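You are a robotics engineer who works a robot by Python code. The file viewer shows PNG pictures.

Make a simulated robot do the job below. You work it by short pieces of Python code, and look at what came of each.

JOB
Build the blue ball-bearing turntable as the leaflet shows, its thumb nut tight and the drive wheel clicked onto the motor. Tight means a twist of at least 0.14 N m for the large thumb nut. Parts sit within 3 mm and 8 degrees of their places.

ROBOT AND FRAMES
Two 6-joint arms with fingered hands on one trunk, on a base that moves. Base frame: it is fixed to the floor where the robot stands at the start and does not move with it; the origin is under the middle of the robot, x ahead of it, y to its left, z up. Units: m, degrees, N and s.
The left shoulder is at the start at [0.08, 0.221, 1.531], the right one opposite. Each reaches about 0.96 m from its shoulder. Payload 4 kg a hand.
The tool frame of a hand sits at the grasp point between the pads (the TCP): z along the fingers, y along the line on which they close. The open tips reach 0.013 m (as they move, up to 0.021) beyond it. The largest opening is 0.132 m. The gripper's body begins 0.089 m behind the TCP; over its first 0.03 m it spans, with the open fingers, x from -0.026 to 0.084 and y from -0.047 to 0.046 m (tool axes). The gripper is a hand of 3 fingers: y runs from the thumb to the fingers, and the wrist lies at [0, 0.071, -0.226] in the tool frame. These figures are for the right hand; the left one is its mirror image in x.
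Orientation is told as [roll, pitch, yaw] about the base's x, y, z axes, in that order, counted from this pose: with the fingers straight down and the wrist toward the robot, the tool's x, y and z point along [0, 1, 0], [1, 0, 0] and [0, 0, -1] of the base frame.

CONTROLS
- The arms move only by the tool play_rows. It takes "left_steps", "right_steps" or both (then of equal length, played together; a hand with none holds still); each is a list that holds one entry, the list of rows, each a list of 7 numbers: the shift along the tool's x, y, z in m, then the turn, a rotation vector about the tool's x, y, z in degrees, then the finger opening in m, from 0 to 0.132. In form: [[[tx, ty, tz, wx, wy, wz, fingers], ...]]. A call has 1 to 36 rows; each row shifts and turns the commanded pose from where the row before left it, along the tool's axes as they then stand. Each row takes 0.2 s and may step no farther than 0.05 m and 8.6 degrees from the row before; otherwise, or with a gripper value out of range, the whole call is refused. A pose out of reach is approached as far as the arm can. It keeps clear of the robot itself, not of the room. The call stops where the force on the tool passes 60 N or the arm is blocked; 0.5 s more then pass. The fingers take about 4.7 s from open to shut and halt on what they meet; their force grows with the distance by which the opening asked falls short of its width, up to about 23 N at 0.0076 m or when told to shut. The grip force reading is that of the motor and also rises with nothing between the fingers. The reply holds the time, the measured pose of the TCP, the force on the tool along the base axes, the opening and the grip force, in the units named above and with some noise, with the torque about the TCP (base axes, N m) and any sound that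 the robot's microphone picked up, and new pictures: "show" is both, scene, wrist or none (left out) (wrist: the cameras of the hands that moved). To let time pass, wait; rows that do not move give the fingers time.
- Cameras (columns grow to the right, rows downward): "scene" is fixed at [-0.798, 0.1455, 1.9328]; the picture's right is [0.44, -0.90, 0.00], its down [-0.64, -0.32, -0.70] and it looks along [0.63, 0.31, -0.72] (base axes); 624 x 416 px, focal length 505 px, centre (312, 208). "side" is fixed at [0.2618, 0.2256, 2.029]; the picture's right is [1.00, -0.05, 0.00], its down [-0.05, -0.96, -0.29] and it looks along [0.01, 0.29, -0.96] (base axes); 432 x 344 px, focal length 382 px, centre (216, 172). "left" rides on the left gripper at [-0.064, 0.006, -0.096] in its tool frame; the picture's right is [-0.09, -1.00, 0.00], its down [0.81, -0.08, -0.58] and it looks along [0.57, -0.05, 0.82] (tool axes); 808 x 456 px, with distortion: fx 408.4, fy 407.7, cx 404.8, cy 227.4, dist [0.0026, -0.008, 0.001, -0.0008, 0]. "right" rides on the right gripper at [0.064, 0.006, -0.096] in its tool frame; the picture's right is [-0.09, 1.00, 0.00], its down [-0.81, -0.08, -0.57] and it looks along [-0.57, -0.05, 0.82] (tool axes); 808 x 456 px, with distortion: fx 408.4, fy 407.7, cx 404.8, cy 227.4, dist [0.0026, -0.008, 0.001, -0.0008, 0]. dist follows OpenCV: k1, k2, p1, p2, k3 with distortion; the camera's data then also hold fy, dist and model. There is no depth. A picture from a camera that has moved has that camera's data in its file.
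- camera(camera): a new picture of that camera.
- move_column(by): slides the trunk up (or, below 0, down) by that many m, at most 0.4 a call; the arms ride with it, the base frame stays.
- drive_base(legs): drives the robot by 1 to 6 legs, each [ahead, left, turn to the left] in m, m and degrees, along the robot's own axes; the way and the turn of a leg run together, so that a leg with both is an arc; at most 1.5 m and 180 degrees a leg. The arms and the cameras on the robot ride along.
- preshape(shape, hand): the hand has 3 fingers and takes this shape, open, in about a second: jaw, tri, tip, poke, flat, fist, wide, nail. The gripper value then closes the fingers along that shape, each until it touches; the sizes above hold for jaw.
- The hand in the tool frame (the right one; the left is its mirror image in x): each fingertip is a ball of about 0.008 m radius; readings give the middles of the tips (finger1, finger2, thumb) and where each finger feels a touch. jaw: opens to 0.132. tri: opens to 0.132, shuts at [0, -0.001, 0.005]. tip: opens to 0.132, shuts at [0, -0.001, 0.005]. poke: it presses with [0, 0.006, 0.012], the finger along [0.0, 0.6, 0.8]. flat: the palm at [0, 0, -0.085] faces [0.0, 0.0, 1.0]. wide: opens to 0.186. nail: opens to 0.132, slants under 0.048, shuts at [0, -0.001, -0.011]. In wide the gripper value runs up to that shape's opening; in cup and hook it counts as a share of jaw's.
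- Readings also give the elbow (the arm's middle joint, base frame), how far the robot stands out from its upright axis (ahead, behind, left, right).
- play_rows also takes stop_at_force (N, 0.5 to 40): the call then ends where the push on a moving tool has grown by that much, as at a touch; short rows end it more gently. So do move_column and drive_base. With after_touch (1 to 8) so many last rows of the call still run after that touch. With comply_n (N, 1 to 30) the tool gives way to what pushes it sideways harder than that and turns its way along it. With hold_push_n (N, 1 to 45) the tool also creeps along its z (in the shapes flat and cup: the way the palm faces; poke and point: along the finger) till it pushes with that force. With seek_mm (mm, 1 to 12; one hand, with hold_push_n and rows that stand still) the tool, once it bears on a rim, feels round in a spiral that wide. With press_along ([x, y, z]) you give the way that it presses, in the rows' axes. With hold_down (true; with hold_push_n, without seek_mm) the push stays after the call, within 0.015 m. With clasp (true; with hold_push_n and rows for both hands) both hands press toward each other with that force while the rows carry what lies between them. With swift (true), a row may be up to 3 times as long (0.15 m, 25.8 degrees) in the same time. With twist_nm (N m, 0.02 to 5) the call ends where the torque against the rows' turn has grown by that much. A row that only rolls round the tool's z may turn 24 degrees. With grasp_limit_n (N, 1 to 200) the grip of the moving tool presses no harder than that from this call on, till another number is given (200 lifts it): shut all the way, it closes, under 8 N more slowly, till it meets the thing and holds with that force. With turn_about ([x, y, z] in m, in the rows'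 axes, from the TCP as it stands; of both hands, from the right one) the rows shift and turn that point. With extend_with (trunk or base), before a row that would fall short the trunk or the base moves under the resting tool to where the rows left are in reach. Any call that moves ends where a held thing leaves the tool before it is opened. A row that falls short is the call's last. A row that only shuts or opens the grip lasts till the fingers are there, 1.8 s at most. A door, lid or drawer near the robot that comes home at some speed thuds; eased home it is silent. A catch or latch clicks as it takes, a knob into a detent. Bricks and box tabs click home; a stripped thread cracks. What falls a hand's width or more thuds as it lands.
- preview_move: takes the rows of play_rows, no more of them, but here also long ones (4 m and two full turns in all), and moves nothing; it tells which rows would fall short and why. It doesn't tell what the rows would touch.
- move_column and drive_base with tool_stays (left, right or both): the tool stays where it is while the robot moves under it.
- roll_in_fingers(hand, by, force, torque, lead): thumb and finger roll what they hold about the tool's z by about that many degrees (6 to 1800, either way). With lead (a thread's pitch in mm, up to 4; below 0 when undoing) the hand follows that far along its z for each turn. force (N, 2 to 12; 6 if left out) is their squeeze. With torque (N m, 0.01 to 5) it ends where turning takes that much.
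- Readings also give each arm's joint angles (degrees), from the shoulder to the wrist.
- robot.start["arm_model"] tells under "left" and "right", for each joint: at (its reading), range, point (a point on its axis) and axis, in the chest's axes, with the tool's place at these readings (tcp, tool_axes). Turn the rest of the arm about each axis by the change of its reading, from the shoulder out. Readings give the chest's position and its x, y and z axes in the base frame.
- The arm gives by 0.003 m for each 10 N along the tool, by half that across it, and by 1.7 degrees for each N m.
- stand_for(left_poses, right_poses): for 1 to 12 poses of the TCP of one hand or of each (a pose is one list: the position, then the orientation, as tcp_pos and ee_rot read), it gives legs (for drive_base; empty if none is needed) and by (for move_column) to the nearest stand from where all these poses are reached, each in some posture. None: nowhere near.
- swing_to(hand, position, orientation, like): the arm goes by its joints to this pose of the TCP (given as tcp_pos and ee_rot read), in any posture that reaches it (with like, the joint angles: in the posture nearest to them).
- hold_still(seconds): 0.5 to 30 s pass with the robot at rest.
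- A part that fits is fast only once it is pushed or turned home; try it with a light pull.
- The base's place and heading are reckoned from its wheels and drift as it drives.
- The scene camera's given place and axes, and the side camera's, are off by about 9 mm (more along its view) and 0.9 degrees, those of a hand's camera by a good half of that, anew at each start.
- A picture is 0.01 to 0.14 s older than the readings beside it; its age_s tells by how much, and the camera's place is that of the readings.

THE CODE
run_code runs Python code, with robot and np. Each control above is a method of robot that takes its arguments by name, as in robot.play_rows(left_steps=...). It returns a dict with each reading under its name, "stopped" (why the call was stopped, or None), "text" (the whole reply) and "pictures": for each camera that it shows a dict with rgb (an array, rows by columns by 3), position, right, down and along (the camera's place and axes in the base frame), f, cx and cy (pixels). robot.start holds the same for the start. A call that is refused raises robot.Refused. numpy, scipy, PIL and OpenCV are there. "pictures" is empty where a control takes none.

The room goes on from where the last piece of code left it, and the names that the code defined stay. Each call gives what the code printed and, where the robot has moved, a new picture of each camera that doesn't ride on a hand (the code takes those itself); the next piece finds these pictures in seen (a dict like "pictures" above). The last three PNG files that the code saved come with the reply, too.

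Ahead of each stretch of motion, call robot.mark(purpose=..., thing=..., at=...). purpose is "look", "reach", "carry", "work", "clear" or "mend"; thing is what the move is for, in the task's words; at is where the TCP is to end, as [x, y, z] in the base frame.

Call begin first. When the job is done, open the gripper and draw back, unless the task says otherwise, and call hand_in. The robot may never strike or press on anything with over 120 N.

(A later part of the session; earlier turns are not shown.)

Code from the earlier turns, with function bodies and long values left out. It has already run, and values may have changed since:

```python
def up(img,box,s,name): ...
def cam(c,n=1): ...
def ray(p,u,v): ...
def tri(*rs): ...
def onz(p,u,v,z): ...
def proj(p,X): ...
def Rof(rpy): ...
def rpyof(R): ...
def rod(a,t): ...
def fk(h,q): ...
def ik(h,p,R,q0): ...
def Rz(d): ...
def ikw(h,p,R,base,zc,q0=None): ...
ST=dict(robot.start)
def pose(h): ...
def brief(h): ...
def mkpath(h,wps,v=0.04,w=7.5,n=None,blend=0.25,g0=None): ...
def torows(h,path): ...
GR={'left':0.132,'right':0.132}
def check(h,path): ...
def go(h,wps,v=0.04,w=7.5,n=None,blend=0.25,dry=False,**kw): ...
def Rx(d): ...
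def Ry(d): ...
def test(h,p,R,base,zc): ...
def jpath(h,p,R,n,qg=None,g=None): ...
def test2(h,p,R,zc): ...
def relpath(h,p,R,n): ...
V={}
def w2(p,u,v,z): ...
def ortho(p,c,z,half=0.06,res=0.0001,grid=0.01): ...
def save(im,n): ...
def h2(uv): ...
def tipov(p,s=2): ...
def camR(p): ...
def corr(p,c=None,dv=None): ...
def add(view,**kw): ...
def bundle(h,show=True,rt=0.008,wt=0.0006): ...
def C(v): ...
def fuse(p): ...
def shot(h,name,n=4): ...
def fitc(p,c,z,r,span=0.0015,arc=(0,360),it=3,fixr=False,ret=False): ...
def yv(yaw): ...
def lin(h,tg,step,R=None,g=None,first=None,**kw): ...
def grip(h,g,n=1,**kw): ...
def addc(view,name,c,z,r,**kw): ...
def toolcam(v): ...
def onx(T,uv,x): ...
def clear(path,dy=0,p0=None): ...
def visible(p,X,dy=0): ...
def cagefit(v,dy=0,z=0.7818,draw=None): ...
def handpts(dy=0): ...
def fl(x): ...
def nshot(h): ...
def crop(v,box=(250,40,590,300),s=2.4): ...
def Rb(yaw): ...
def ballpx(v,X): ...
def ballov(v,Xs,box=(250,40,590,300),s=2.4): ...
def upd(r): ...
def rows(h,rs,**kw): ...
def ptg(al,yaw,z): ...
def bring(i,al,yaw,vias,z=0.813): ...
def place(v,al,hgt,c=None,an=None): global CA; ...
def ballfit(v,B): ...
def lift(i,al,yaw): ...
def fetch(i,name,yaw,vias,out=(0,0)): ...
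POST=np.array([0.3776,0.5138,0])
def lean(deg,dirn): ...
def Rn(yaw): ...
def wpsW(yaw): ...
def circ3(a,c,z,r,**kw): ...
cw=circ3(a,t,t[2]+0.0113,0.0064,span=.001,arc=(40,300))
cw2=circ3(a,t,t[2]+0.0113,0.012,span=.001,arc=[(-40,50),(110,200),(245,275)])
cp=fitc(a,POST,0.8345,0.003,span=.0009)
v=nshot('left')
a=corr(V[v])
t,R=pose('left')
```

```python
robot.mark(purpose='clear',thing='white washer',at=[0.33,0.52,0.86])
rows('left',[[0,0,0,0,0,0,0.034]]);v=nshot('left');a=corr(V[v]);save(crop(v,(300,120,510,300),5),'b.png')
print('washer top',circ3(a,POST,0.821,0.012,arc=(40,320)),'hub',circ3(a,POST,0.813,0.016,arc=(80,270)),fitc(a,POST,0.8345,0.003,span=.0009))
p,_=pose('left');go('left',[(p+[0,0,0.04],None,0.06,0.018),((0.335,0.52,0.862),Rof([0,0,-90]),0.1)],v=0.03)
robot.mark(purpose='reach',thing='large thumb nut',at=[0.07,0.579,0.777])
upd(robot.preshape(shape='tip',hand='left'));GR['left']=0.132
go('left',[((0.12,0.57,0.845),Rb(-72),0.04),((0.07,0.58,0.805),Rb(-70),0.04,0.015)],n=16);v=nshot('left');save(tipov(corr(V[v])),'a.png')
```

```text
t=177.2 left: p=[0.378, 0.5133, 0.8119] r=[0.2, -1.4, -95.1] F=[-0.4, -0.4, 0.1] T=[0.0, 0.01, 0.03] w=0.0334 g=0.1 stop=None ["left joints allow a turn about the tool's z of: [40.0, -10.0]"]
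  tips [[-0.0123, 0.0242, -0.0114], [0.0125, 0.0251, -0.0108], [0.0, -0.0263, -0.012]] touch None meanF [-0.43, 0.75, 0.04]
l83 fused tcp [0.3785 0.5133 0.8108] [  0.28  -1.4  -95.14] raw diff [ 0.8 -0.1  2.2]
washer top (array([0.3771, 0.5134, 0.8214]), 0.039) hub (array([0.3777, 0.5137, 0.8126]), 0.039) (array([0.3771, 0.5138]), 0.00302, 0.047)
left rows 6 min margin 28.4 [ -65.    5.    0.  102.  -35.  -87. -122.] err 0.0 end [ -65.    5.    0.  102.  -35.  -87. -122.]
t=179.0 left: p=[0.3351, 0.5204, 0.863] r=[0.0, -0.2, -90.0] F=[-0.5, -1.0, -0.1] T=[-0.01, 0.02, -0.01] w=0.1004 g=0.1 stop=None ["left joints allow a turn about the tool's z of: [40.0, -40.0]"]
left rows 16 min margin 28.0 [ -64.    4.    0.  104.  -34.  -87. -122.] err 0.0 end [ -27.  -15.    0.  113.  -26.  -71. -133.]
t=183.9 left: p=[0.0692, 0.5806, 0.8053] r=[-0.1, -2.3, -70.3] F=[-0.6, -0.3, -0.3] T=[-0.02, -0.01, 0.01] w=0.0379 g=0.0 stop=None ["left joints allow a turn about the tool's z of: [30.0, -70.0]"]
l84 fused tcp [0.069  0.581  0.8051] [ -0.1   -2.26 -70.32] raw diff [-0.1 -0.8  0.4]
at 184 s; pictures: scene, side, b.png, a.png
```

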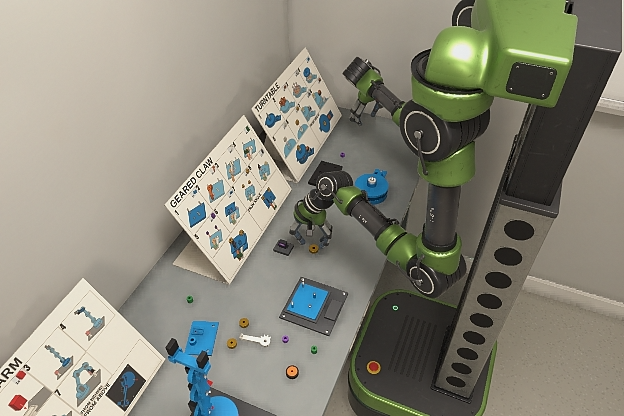

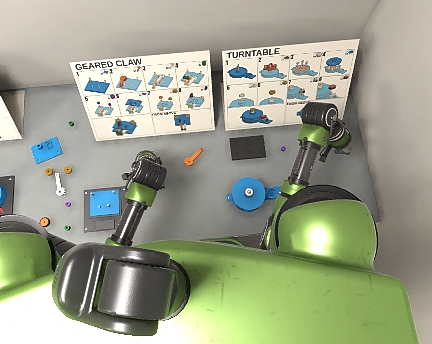

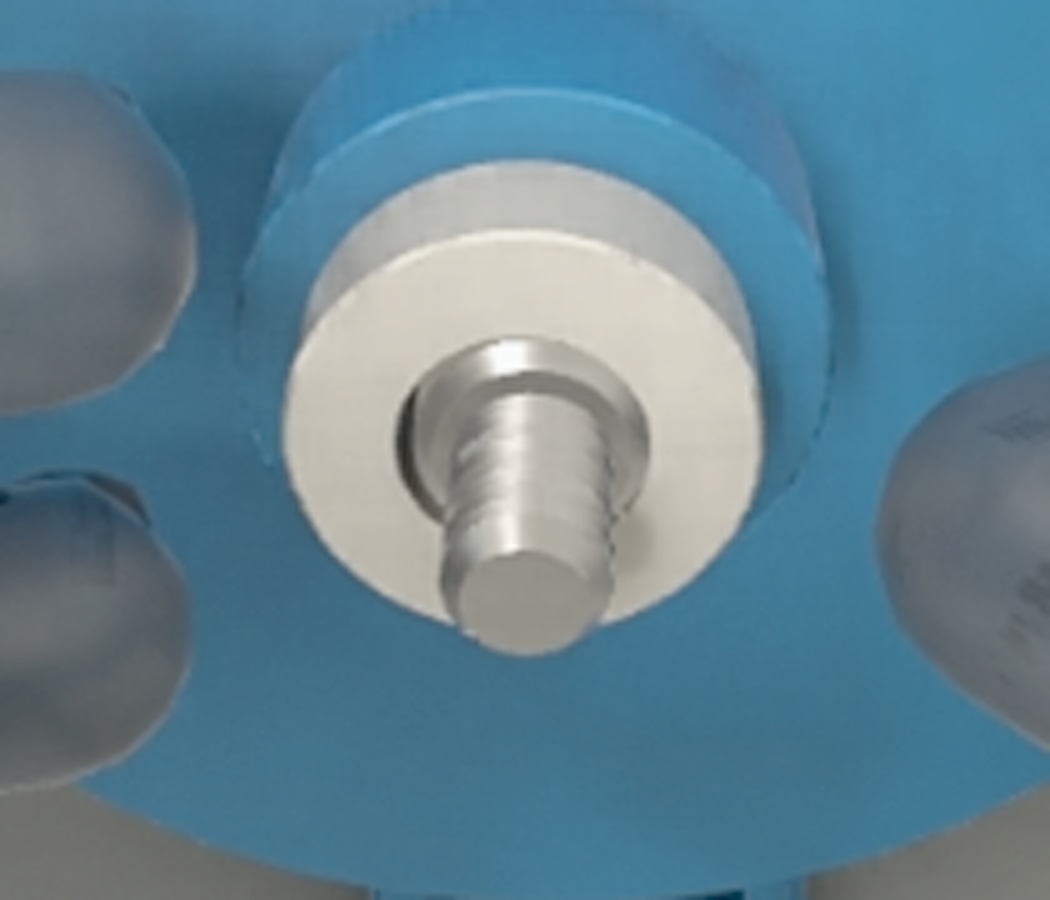

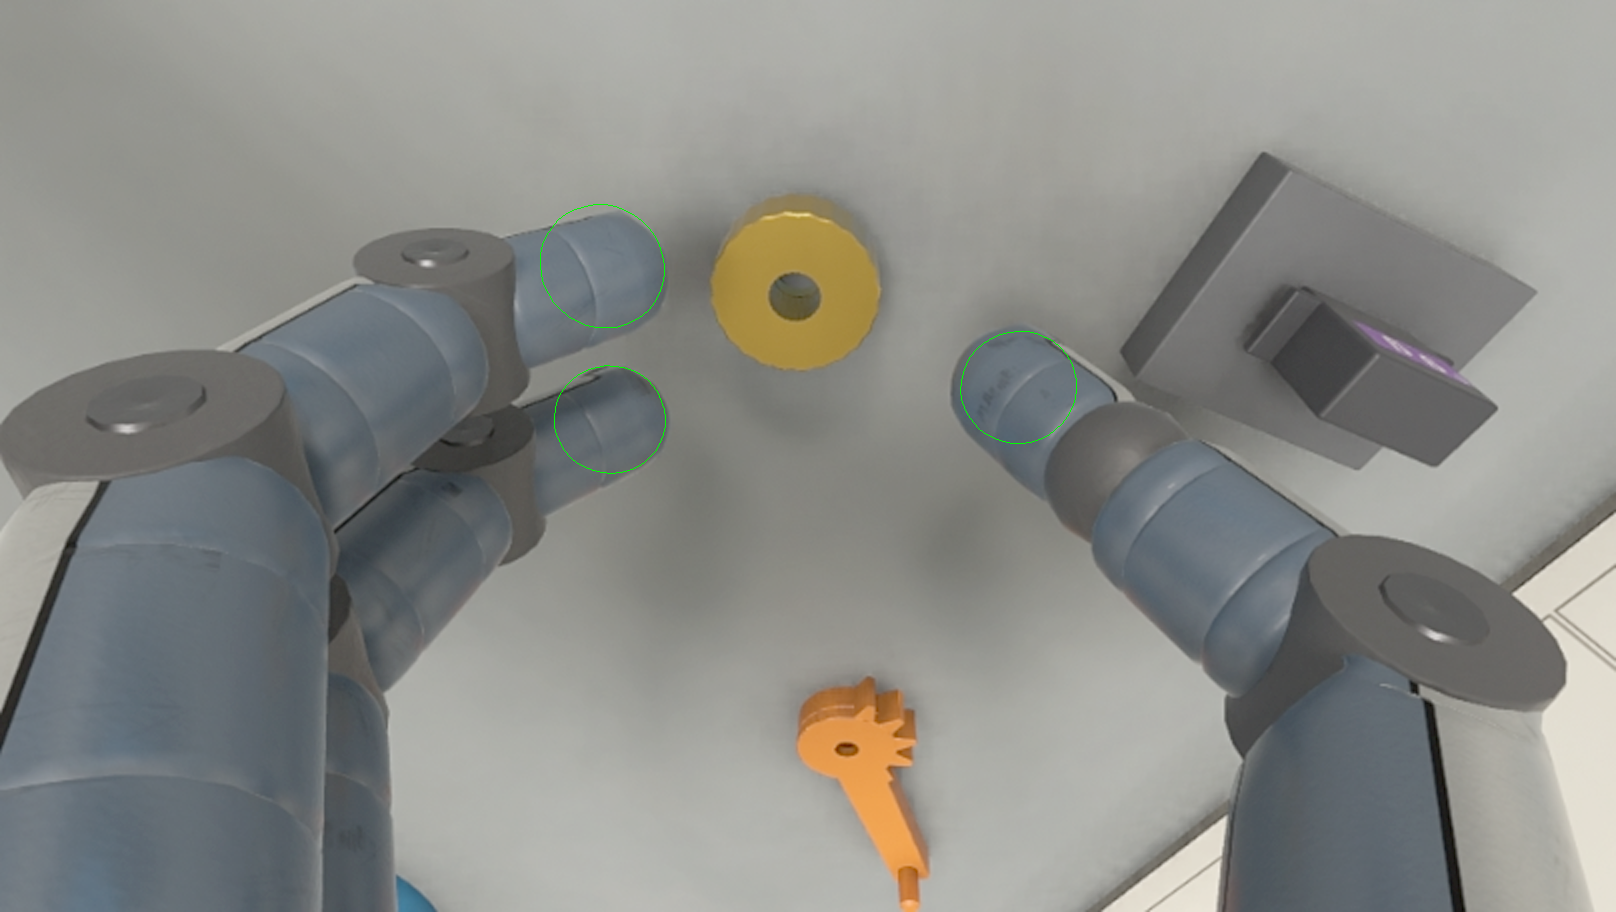

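```python
a=corr(V[v]);N0=w2(a,795,296,0.774);print(circ3(a,N0,0.774,0.014,arc=(-70,110)),fitc(a,N0,0.774,0.0042,span=.001))
for z in(0.761,0.762,0.763,0.764):print(z,fitc(a,N0,z,0.014,arc=(160,240),fixr=True,span=.001))
c=fitc(a,N0,0.774,0.0042,span=.001)[0];yaw=-70;tg=np.r_[c,0.7785]-0.001*yv(yaw)
r=go('left',[(tg+[0,0,0.013],Rof([0,0,yaw]),None),(tg,None,None,0.006)],v=0.008);v=nshot('left');a=corr(V[v]);t,R=pose('left')
N1=circ3(a,N0,0.774,0.014,arc=(-30,80))[0];c=fitc(a,N0,0.774,0.0042,span=.001)[0];print(N1,c,R.T@(np.r_[c,0.774]-t));save(tipov(a),'a.png')
```

```text
(array([0.0717, 0.5779, 0.774 ]), 0.092) (array([0.0717, 0.5779]), 0.00443, 0.045)
0.761 (array([0.0722, 0.5783]), 0.014, 0.098)
0.762 (array([0.0719, 0.5782]), 0.014, 0.098)
0.763 (array([0.0716, 0.5781]), 0.014, 0.08)
0.764 (array([0.0713, 0.578 ]), 0.014, 0.093)
left rows 6 min margin 34.8 [ -27.  -15.    0.  112.  -27.  -70. -133.] err 0.0 end [ -29.  -16.    0.  109.  -30.  -66. -128.]
t=185.5 left: p=[0.0721, 0.5793, 0.7779] r=[0.0, 0.1, -69.7] F=[1.1, -0.4, -0.7] T=[-0.03, -0.02, 0.0] w=0.0379 g=0.0 stop=None ["left joints allow a turn about the tool's z of: [30.0, -70.0]"]
l85 fused tcp [0.0717 0.5798 0.7781] [ -0.08   0.1  -69.8 ] raw diff [-0.4 -1.4 -0.5]
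[0.0732 0.5781 0.7738] [0.073 0.578] [0.0007 0.0021 0.0041]
at 185 s; pictures: scene, side, a.png
```

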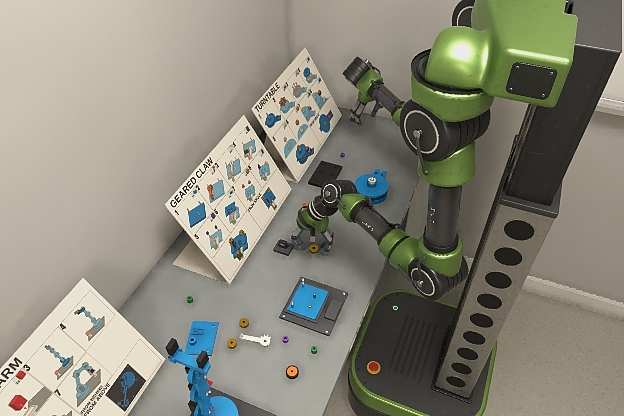

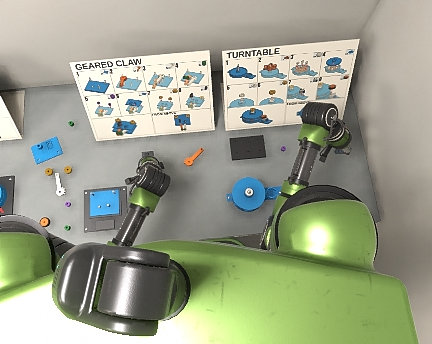

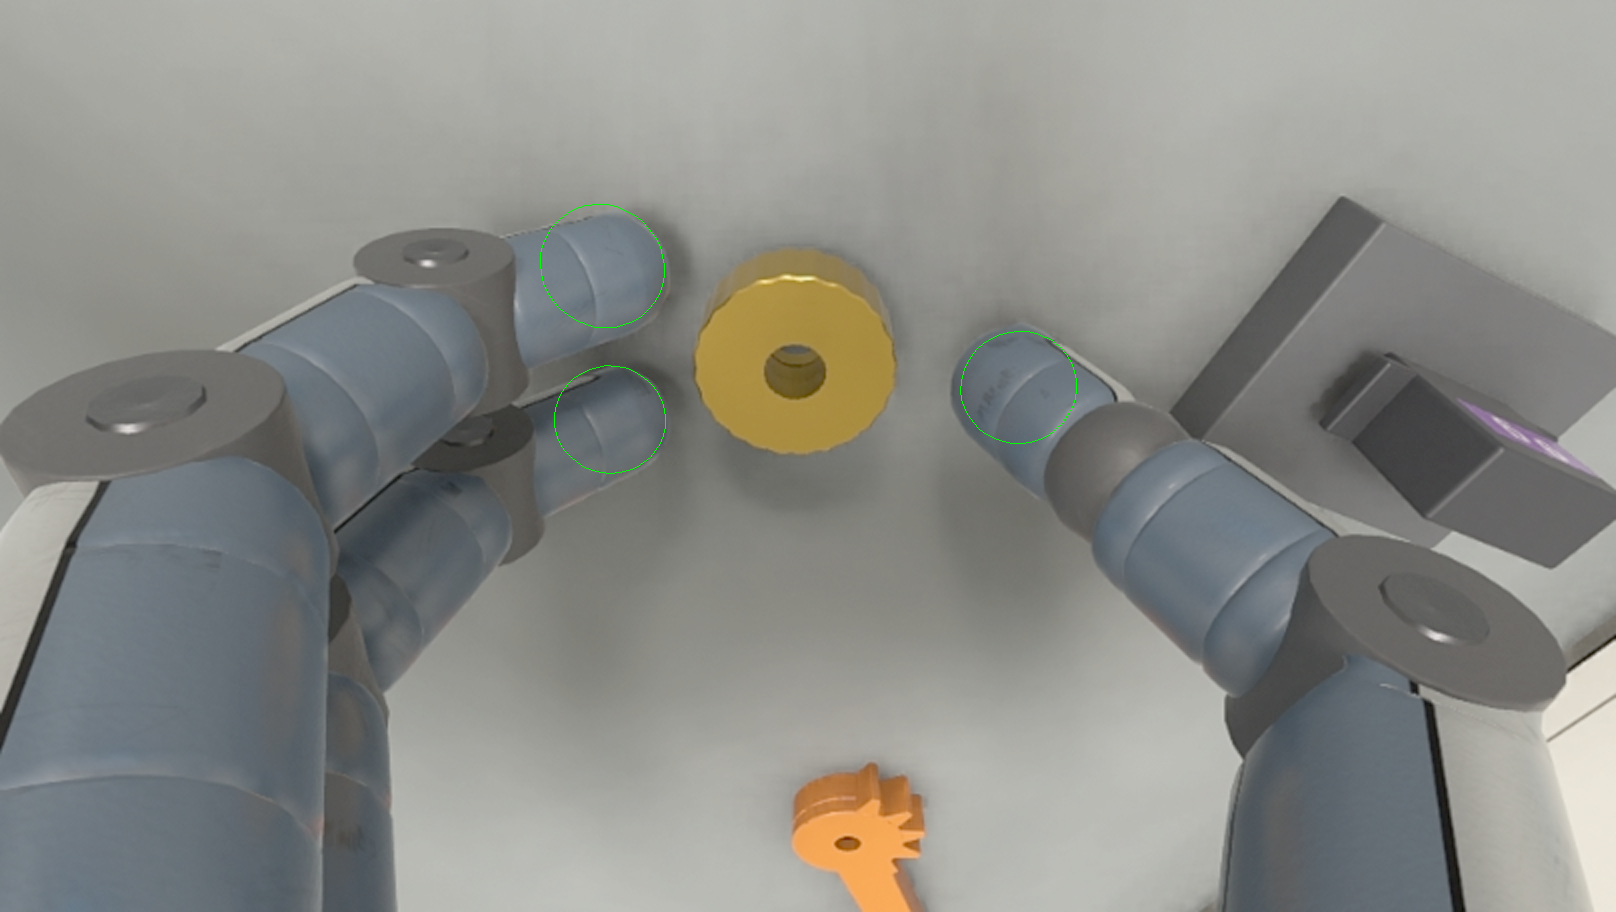

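```python
r=rows('left',[[0.0006,0.0008,0.002,0,0,0,0.04]]+[[0,0,0,0,0,0,0.04]]*2+[[0,0,0,0,0,0,0.0]]*4,hold_push_n=3,grasp_limit_n=7)
v1=nshot('left');assert r['left_gripper_width']>0.016
robot.mark(purpose='carry',thing='large thumb nut',at=[0.378,0.514,0.845])
r=rows('left',[[0,0,-0.004,0,0,0,0]]*2);v2=nshot('left');save(np.hstack([crop(v1),crop(v2)]),'b.png')
for k in(v1,v2):
    T=toolcam(k);print(circ3(T,(0,-0.001),-0.002,0.00443,span=.001),circ3(T,(0,-0.001),-0.002,0.014,arc=[(-40,60),(130,220),(260,280)],span=.001))
```

```text
t=188.0 left: p=[0.0734, 0.5789, 0.7754] r=[0.0, 0.1, -69.7] F=[-0.1, 0.0, 3.5] T=[-0.02, 0.03, 0.02] w=0.0182 g=7.3 stop=None ["left joints allow a turn about the tool's z of: [30.0, -70.0]"]
  tips [[-0.0119, 0.0191, 0.0054], [0.0124, 0.0176, 0.0052], [-0.0004, -0.0184, 0.004]] touch [[-0.0099, 0.0146, 0.0088], [0.0082, 0.0131, 0.0048], [0.0005, -0.0117, 0.0042]] meanF [0.35, 0.02, 2.83]
l86 fused tcp [0.0732 0.5795 0.7753] [ -0.07   0.13 -69.79] raw diff [ 0.1 -1.2  0.1]
t=189.0 left: p=[0.072, 0.579, 0.7818] r=[0.0, 0.2, -69.7] F=[-0.2, -0.3, 0.3] T=[0.0, 0.0, -0.01] w=0.0182 g=6.8 stop=None ["left joints allow a turn about the tool's z of: [30.0, -70.0]"]
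  tips [[-0.0119, 0.0191, 0.0054], [0.0124, 0.0176, 0.0052], [-0.0004, -0.0184, 0.004]] touch [[-0.0084, 0.0137, 0.0055], [0.0078, 0.0134, 0.0059], [0.0013, -0.0111, 0.004]] meanF None
l87 fused tcp [0.0718 0.5793 0.782 ] [  0.02   0.14 -69.74] raw diff [-0.3 -0.8 -0.3]
(array([-0.0001, -0.0022, -0.0005]), 0.04) (array([-0.0013, -0.0022,  0.0011]), 0.088)
(array([-0.0005, -0.0026, -0.0003]), 0.04) (array([-0.0017, -0.0025,  0.0016]), 0.111)
at 189 s; pictures: scene, side, b.png
```

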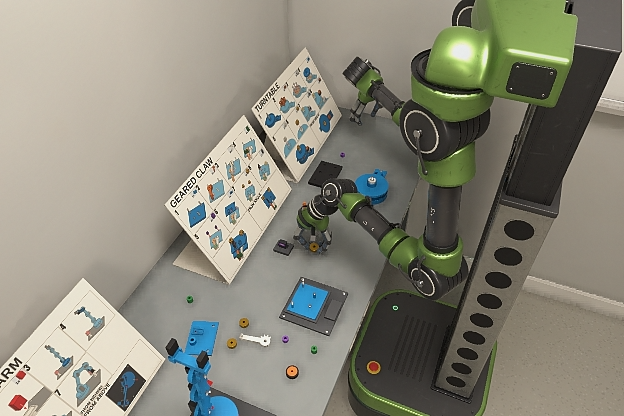

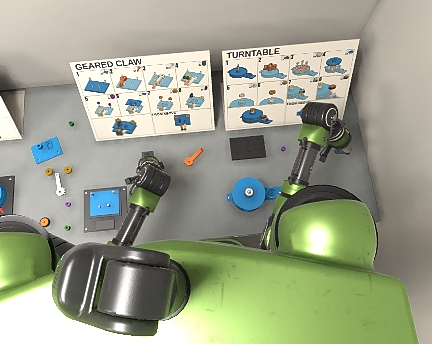

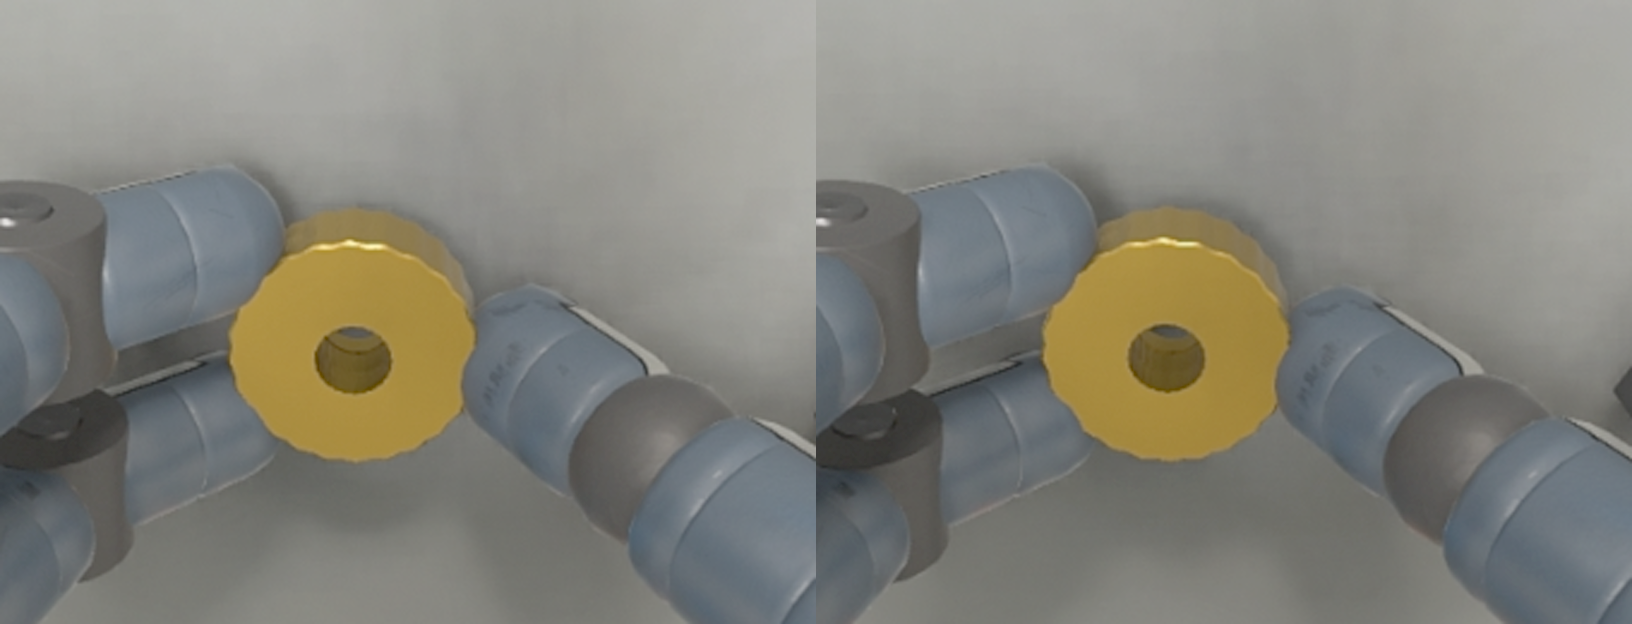

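```python
yaw=-90;NH=np.array([0,0.0025,0.012]);PTop=np.array([0.3777,0.5138,0.8345]);tg=PTop-Rof([0,0,yaw])@NH+[0,0,0.016];p,_=pose('left');print(tg)
r=go('left',[(p+[0.004,0,0.03],None,None,0.015),((0.2,0.55,0.865),Rof([0,0,-78]),None),(tg+[-0.025,0.003,0.008],Rof([0,0,yaw]),None),(tg,None,None,0.012)],v=0.035);v=nshot('left');a=corr(V[v]);save(tipov(a),'a.png')
def postfit(a):
    d=circ3(a,POST,0.7985,0.0552,span=.003,arc=[(75,135),(222,255),(-20,25)],it=4);print('disc',d);return d[0]
def nutfit(v,z=-0.001):
    T=toolcam(v);f=fitc(T,(0,-0.002),z,0.00443,span=.001);print('nut in hand',f);return np.array([f[0][0],-f[0][1],-z])
d=postfit(a);nh=nutfit(v);t,R=pose('left');print(d-(t+R@nh))
for k in('l80','l81','l83'): print(postfit(corr(V[k]))[:2]-fitc(corr(V[k]),POST,0.8345,0.003,span=.0009)[0])
```

```text
[0.3777 0.5163 0.8625]
left rows 15 min margin 26.8 [ -61.    1.    0.  108.  -35.  -88. -122.] err 0.0 end [ -68.   10.    0.   95.  -36.  -87. -119.]
t=192.5 left: p=[0.3795, 0.517, 0.8628] r=[0.1, 0.1, -90.0] F=[0.2, -0.3, -1.2] T=[0.03, -0.03, 0.02] w=0.0181 g=7.2 stop=None ["left joints allow a turn about the tool's z of: [50.0, -40.0]"]
l88 fused tcp [0.3798 0.5169 0.8628] [  0.11   0.1  -90.01] raw diff [ 0.6  0.2 -0. ]
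disc (array([0.3779, 0.5141, 0.7989]), 0.029)
nut in hand (array([ 0.0001, -0.002 ]), 0.00446, 0.04)
[-0.0019 -0.0007 -0.0629]
disc (array([0.3781, 0.5142, 0.7997]), 0.054)
[0.0003 0.0002]
disc (array([0.3781, 0.5137, 0.7994]), 0.045)
[0.0003 0.0002]
disc (array([0.3777, 0.5138, 0.7989]), 0.05)
[0.0006 0.    ]
at 192 s; pictures: scene, side, a.png
```

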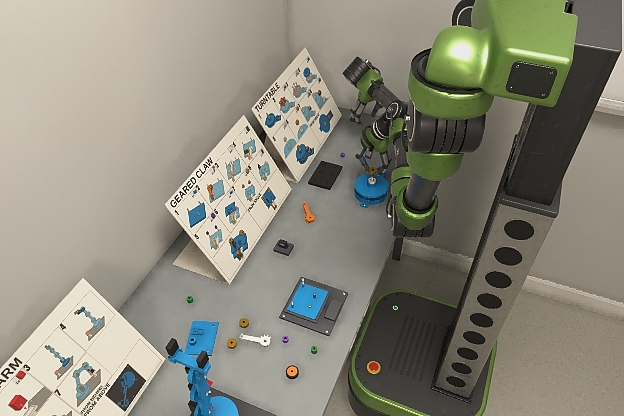

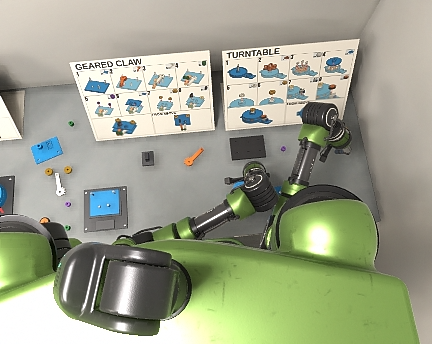

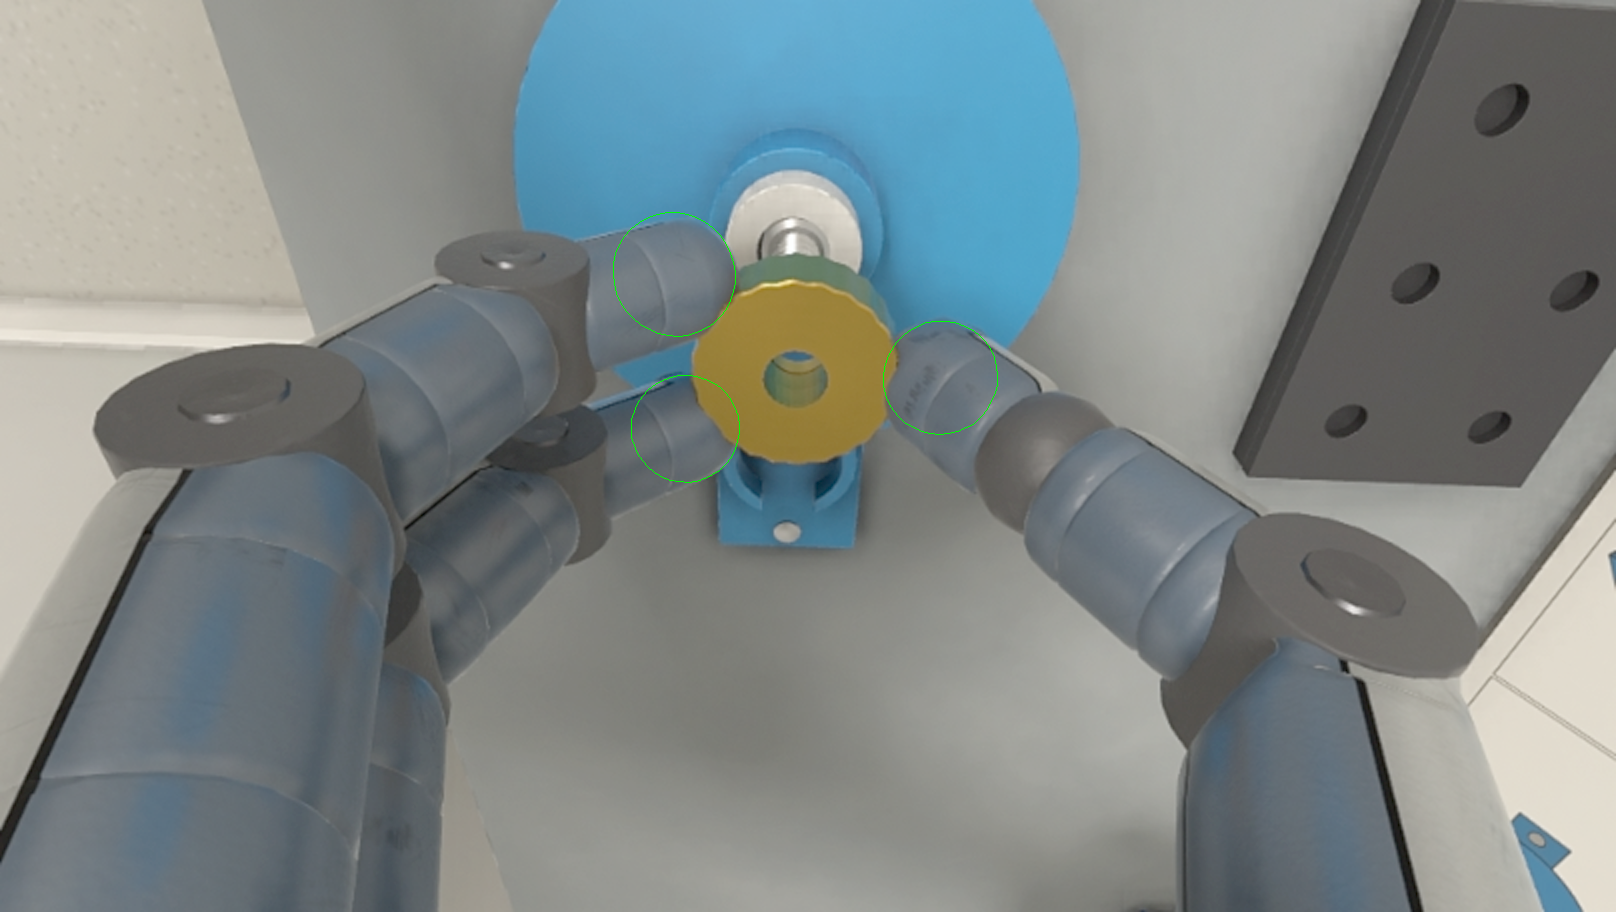

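```python
tg=t+[-0.0019,-0.0005,0];tg[2]=0.8508
r=go('left',[(tg+[0,0,0.005],None,None,0.004),(tg,None,None)],v=0.004,stop_at_force=2.5);v=nshot('left');a=corr(V[v]);t,R=pose('left')
d=postfit(a);nh=nutfit(v);e=d-[0.0004,0.0001,0]-(t+R@nh);print(e);save(crop(v,(300,70,510,270),5),'a.png')
```

```text
left rows 5 min margin 28.2 [ -68.   10.    0.   95.  -36.  -87. -118.] err 0.0 end [ -68.   10.    0.   94.  -36.  -85. -117.]
t=193.9 left: p=[0.3767, 0.5158, 0.8517] r=[0.1, 0.1, -90.0] F=[0.3, -0.5, -0.2] T=[0.06, 0.01, -0.01] w=0.0181 g=7.2 stop=None ["left joints allow a turn about the tool's z of: [50.0, -30.0]"]
l89 fused tcp [0.3766 0.515  0.8515] [  0.1    0.11 -90.03] raw diff [-0.1  1.5  0.5]
disc (array([0.3782, 0.5132, 0.7992]), 0.05)
nut in hand (array([ 0.0001, -0.0021]), 0.00446, 0.046)
[ 0.0011  0.0002 -0.0513]
at 194 s; pictures: scene, side, a.png
```

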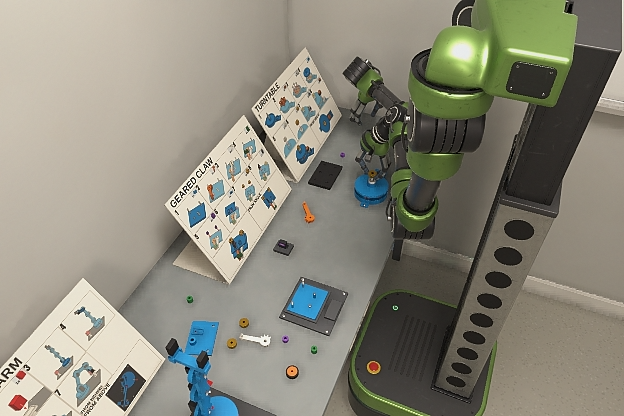

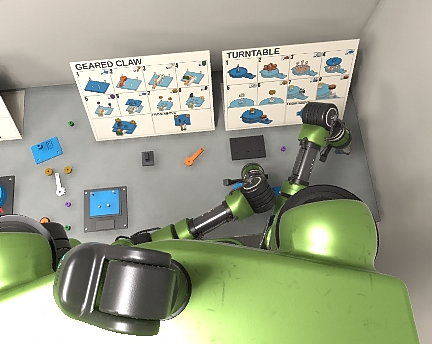

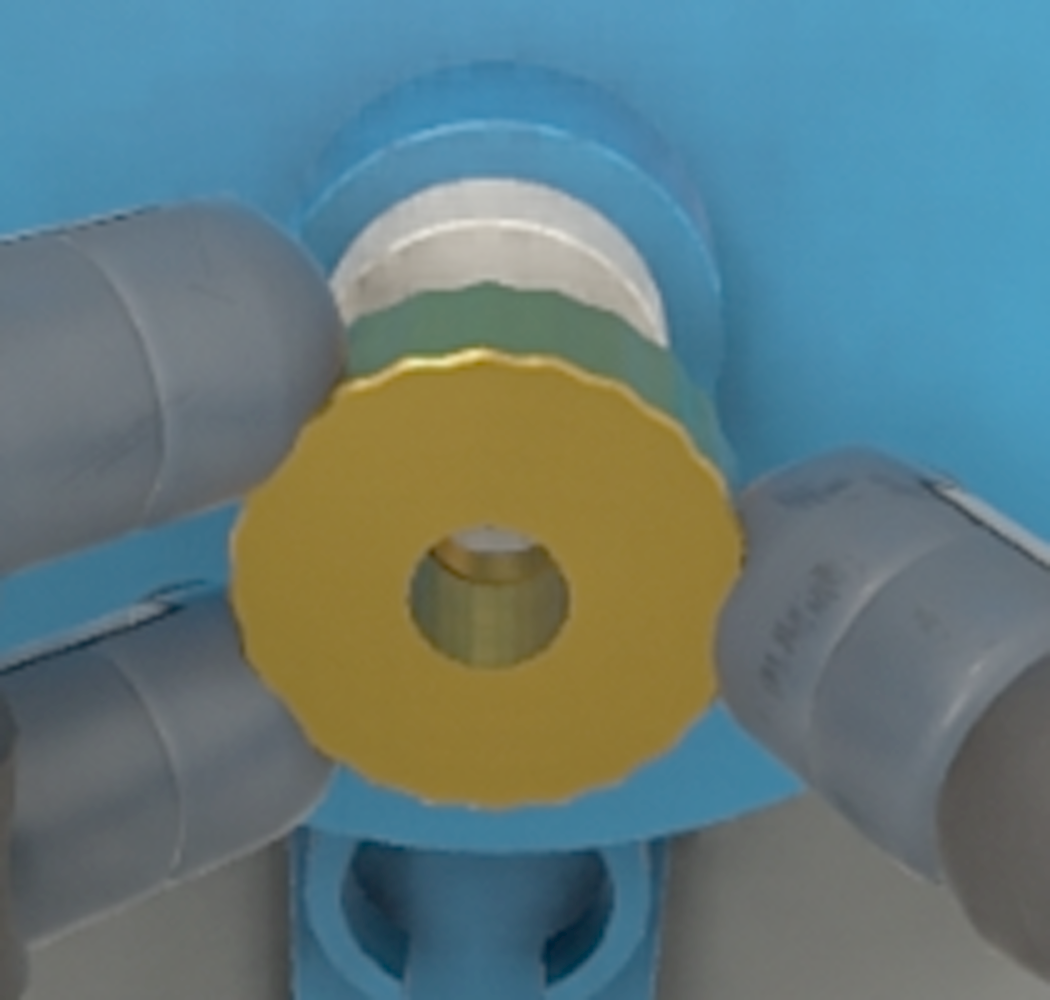

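```python
r=lin('left',t+[0.0007,0.0001,-0.013],0.001,first=1,stop_at_force=3);v=nshot('left');a=corr(V[v]);t,R=pose('left')
d=postfit(a);nh=nutfit(v);e=d-[0.0004,0.0001,0]-(t+R@nh);print(e);save(crop(v,(300,70,510,270),5),'a.png')
```

```text
t=197.0 left: p=[0.3789, 0.5159, 0.8405] r=[0.1, 0.1, -90.0] F=[2.3, -1.5, 0.1] T=[0.0, -0.01, -0.02] w=0.0178 g=6.3 stop=stopped in row 13 (left hand): the force on the tool changed by as much as was asked; the commanded pose now lies on the row's line, as far along as the tool got ["left joints allow a turn about the tool's z of: [50.0, -20.0]", "stopped in row 13 (left hand): the force on the tool changed by as much as was asked; the commanded pose now lies on the row's line, as far along as the tool got"]
l90 fused tcp [0.3781 0.5159 0.8407] [  0.06   0.12 -89.99] raw diff [-1.5  0.  -0.4]
disc (array([0.378 , 0.5142, 0.799 ]), 0.05)
nut in hand (array([ 0.0004, -0.0017]), 0.00444, 0.043)
[-0.0009 -0.0001 -0.0407]
at 197 s; pictures: scene, side, a.png
```

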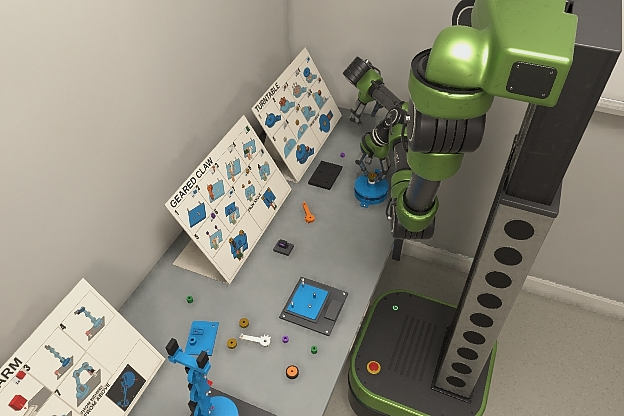

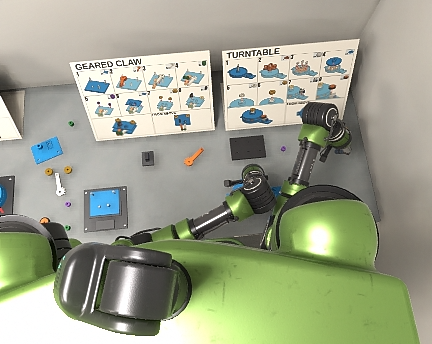

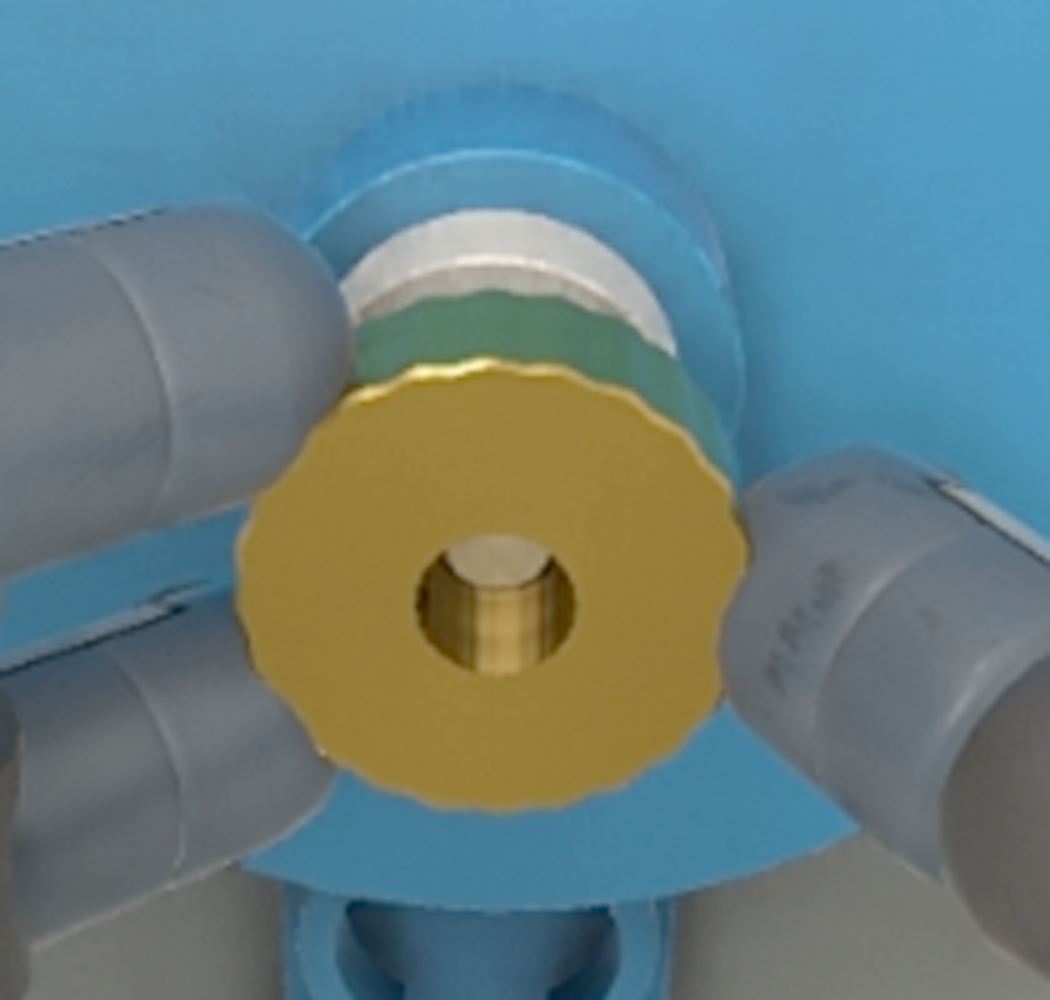

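```python
robot.mark(purpose='work',thing='large thumb nut',at=[0.378,0.516,0.836])
r=upd(robot.roll_in_fingers(hand='left',by=360,force=6,torque=0.18,lead=1.25));print(r['text'])
v=nshot('left');a=corr(V[v]);save(crop(v,(300,70,510,270),5),'a.png')
def nuth(v,z0=0.838):
    a=corr(V[v]);d=postfit(a)-[0.0004,0.0001,0];c=fitc(a,POST,z0,0.00443,span=.0015);o=a['position'];X=np.r_[c[0],z0]
    s=(d[0]-o[0])/(X[0]-o[0]);print('nut top by axis',o+(X-o)*s-[0,0,d[2]-0.799],'by size',o+(X-o)*0.00444/c[1],c[2])
nuth('l90',0.84);nuth(v)
```

```text
time: 259.1
left_tcp_pos: [0.378, 0.5168, 0.8407]
left_ee_rot: [0.1, -0.6, -119.7]
left_force: [-0.8, 1.1, 0.0]
left_mean force: [0.58, -0.65, -0.37]
left_ft_torque: [-0.01, -0.01, 0.02]
left_gripper_width: 0.0259
left_grasp_force: 0.1
left_shape: tip
left_fingertips: [[-0.0123, 0.0222, 0.0065], [0.0117, 0.022, 0.0051], [-0.0005, -0.0216, 0.0038]]
left_joint angles: [-65.5, 5.8, 0.0, 97.3, -21.7, -69.8, -145.4]
left_elbow: [0.0393, 0.2985, 1.0241]
right_tcp_pos: [0.6389, 0.6401, 0.8573]
right_ee_rot: [-7.9, 1.3, 150.0]
right_force: [0.4, 1.1, 0.1]
right_mean force: [-0.05, -0.04, -0.23]
right_ft_torque: [0.01, 0.01, 0.01]
right_gripper_width: 0.0495
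right_grasp_force: 0.0
right_shape: tip
right_fingertips: [[0.0119, 0.0327, 0.0045], [-0.0115, 0.0331, 0.0045], [-0.0003, -0.0333, 0.0041]]
right_joint angles: [24.4, 2.5, 0.0, 103.8, -43.0, -101.4, -89.7]
right_elbow: [0.4296, 0.336, 1.0229]
trunk travel left (down, up): [-0.647, 0.193]
robot x, y, heading: [0.1974, 0.1935, 92.9]
stands out: [0.501, 0.29, 0.314, 0.526]
chest position: [0.197, 0.197, 1.3947]
chest axes: [[-0.0467, 0.9989, -0.0015], [-0.9989, -0.0467, 0.0012], [0.0011, 0.0015, 1.0]]
fingers rolled: 360.0
strokes: 12
l91 fused tcp [0.3772 0.5158 0.8402] [   0.08   -0.56 -119.68] raw diff [-0.3  2.6  1.1]
disc (array([0.378 , 0.5142, 0.799 ]), 0.05)
nut top by axis [0.3776 0.5142 0.8412] by size [0.3785 0.5142 0.8398] 0.041
disc (array([0.3772, 0.5133, 0.8001]), 0.065)
nut top by axis [0.3768 0.5134 0.84  ] by size [0.3777 0.5129 0.8393] 0.041
at 259 s; pictures: scene, side, a.png
```

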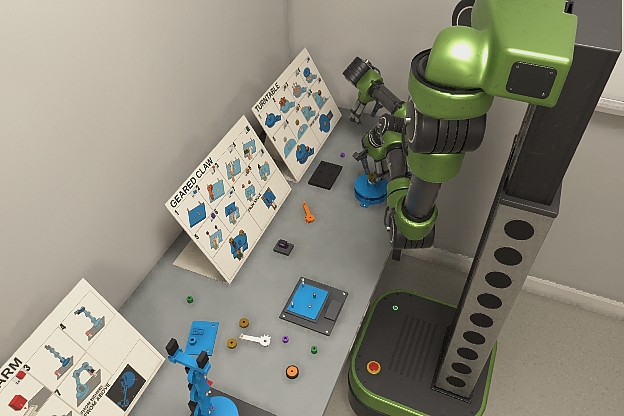

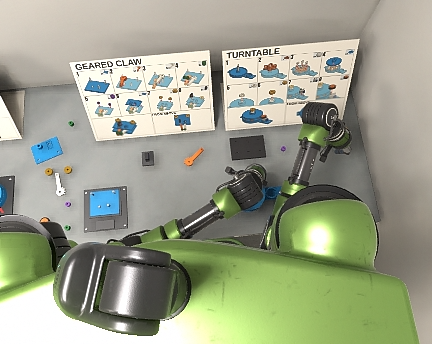

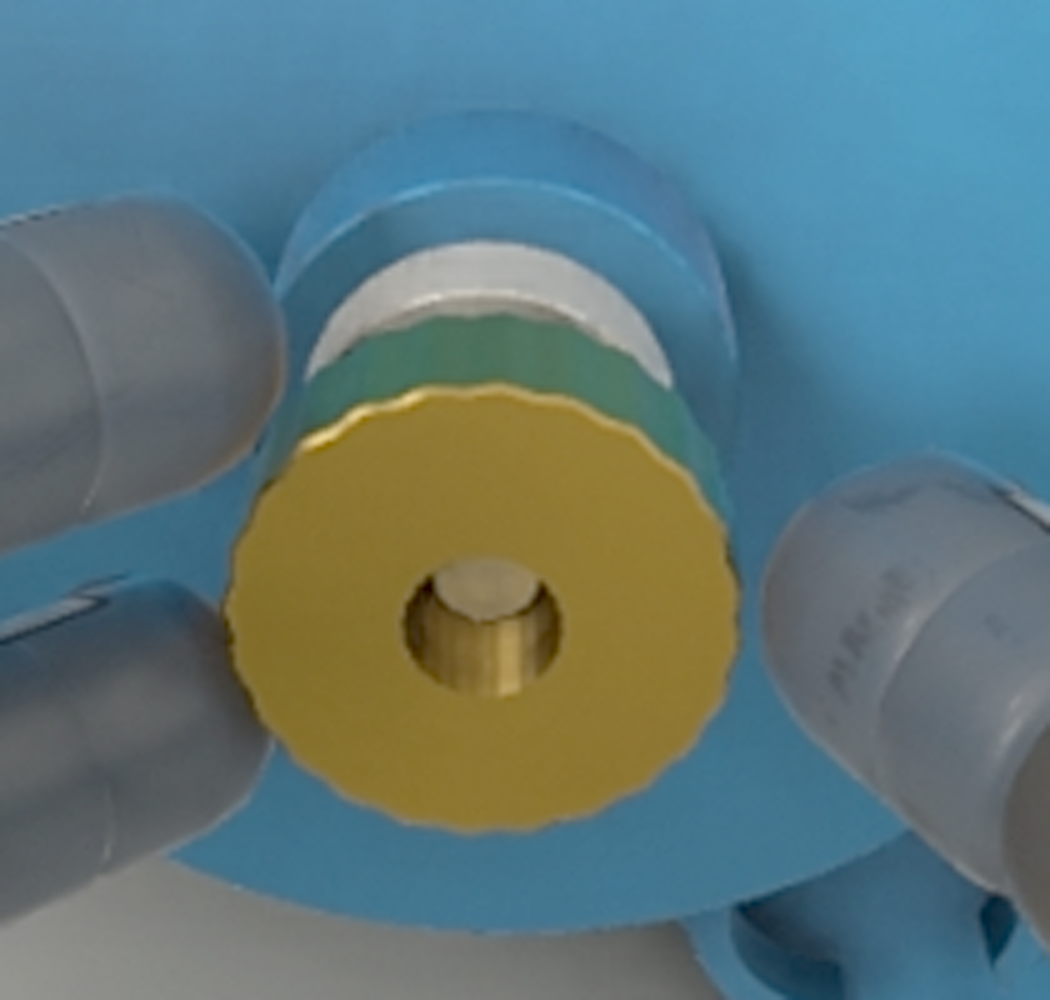

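```python
GR['left']=0.026
AX=np.array([0.3772,0.5137,0]);t,R=pose('left')
def ntg(yaw,z): return AX+[0,0,z]-0.0018*yv(yaw)
for y1 in(-145,-140,-80,-75,-70,-60,-50,-40):
    path=[(ntg(y,0.838),Rof([0,0,y]),0.03) for y in np.linspace(-120,y1,10)];check('left',path);print(y1,robot.preview_move(left_steps=[torows('left',path)])['text'].split('\n')[0][:130])
for p_,y_ in[((0.72,0.58,0.86),150),((0.725,0.56,0.85),140)]:
    path=mkpath('right',[(p_,lean(10,200)@Rof([0,0,y_]),None)]);check('right',path);print(robot.preview_move(right_steps=[torows('right',path)])['text'])
```

```text
left rows 10 min margin -4.1 [ -61.    4.    0.   99.   -2.  -63. -176.] err 0.0 end [ -61.    4.    0.   99.   -2.  -63. -176.]
-145 every row is in reach
left rows 10 min margin 2.3 [ -62.    4.    0.   99.   -7.  -63. -170.] err 0.0 end [ -62.    4.    0.   99.   -7.  -63. -170.]
-140 every row is in reach
left rows 10 min margin 25.3 [ -69.   11.    0.   90.  -38.  -90. -108.] err 0.0 end [ -69.   11.    0.   90.  -38.  -90. -108.]
-80 every row is in reach
left rows 10 min margin 22.3 [ -69.   12.    0.   88.  -39.  -93. -104.] err 0.0 end [ -69.   12.    0.   88.  -39.  -93. -104.]
-75 every row is in reach
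left rows 10 min margin 19.4 [-69.  13.   0.  87. -40. -96. -99.] err 0.0 end [-69.  13.   0.  87. -40. -96. -99.]
-70 every row is in reach
left rows 10 min margin 13.5 [ -69.   15.    0.   85.  -41. -101.  -91.] err 0.0 end [ -69.   15.    0.   85.  -41. -101.  -91.]
-60 left hand would fall short: row 9, 10 (row 9: the arm would meet the other arm; short by 0.0 m and 3.0 degrees; the last pose is i
left rows 10 min margin 7.9 [ -69.   17.    0.   82.  -40. -107.  -83.] err 0.0 end [ -69.   17.    0.   82.  -40. -107.  -83.]
-50 left hand would fall short: row 8, 9, 10 (row 8: the arm would meet the other arm; short by 0.0 m and 5.0 degrees; the last pose i
left rows 10 min margin 2.5 [ -68.   19.    0.   79.  -39. -112.  -75.] err 0.0 end [ -68.   19.    0.   79.  -39. -112.  -75.]
-40 left hand would fall short: row 7, 8, 9, 10 (row 7: the arm would meet the other arm; short by 0.0 m and 3.0 degrees; the last pos
right rows 4 min margin 14.8 [  26.    2.    0.  104.  -44. -100.  -91.] err 0.0 end [ 36.   1.   0. 105. -46. -93. -98.]
every row is in reach
right fingertips at the last pose, as now bent (base frame): [[0.687, 0.587, 0.851], [0.699, 0.607, 0.854], [0.75, 0.563, 0.861]]
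right rows 5 min margin 13.9 [  26.    2.    0.  103.  -44. -101.  -89.] err 0.0 end [ 38.   0.   0. 104. -46. -97. -91.]
every row is in reach
right fingertips at the last pose, as now bent (base frame): [[0.694, 0.573, 0.841], [0.709, 0.591, 0.845], [0.752, 0.539, 0.85]]
at 259 s; pictures: scene, side
```

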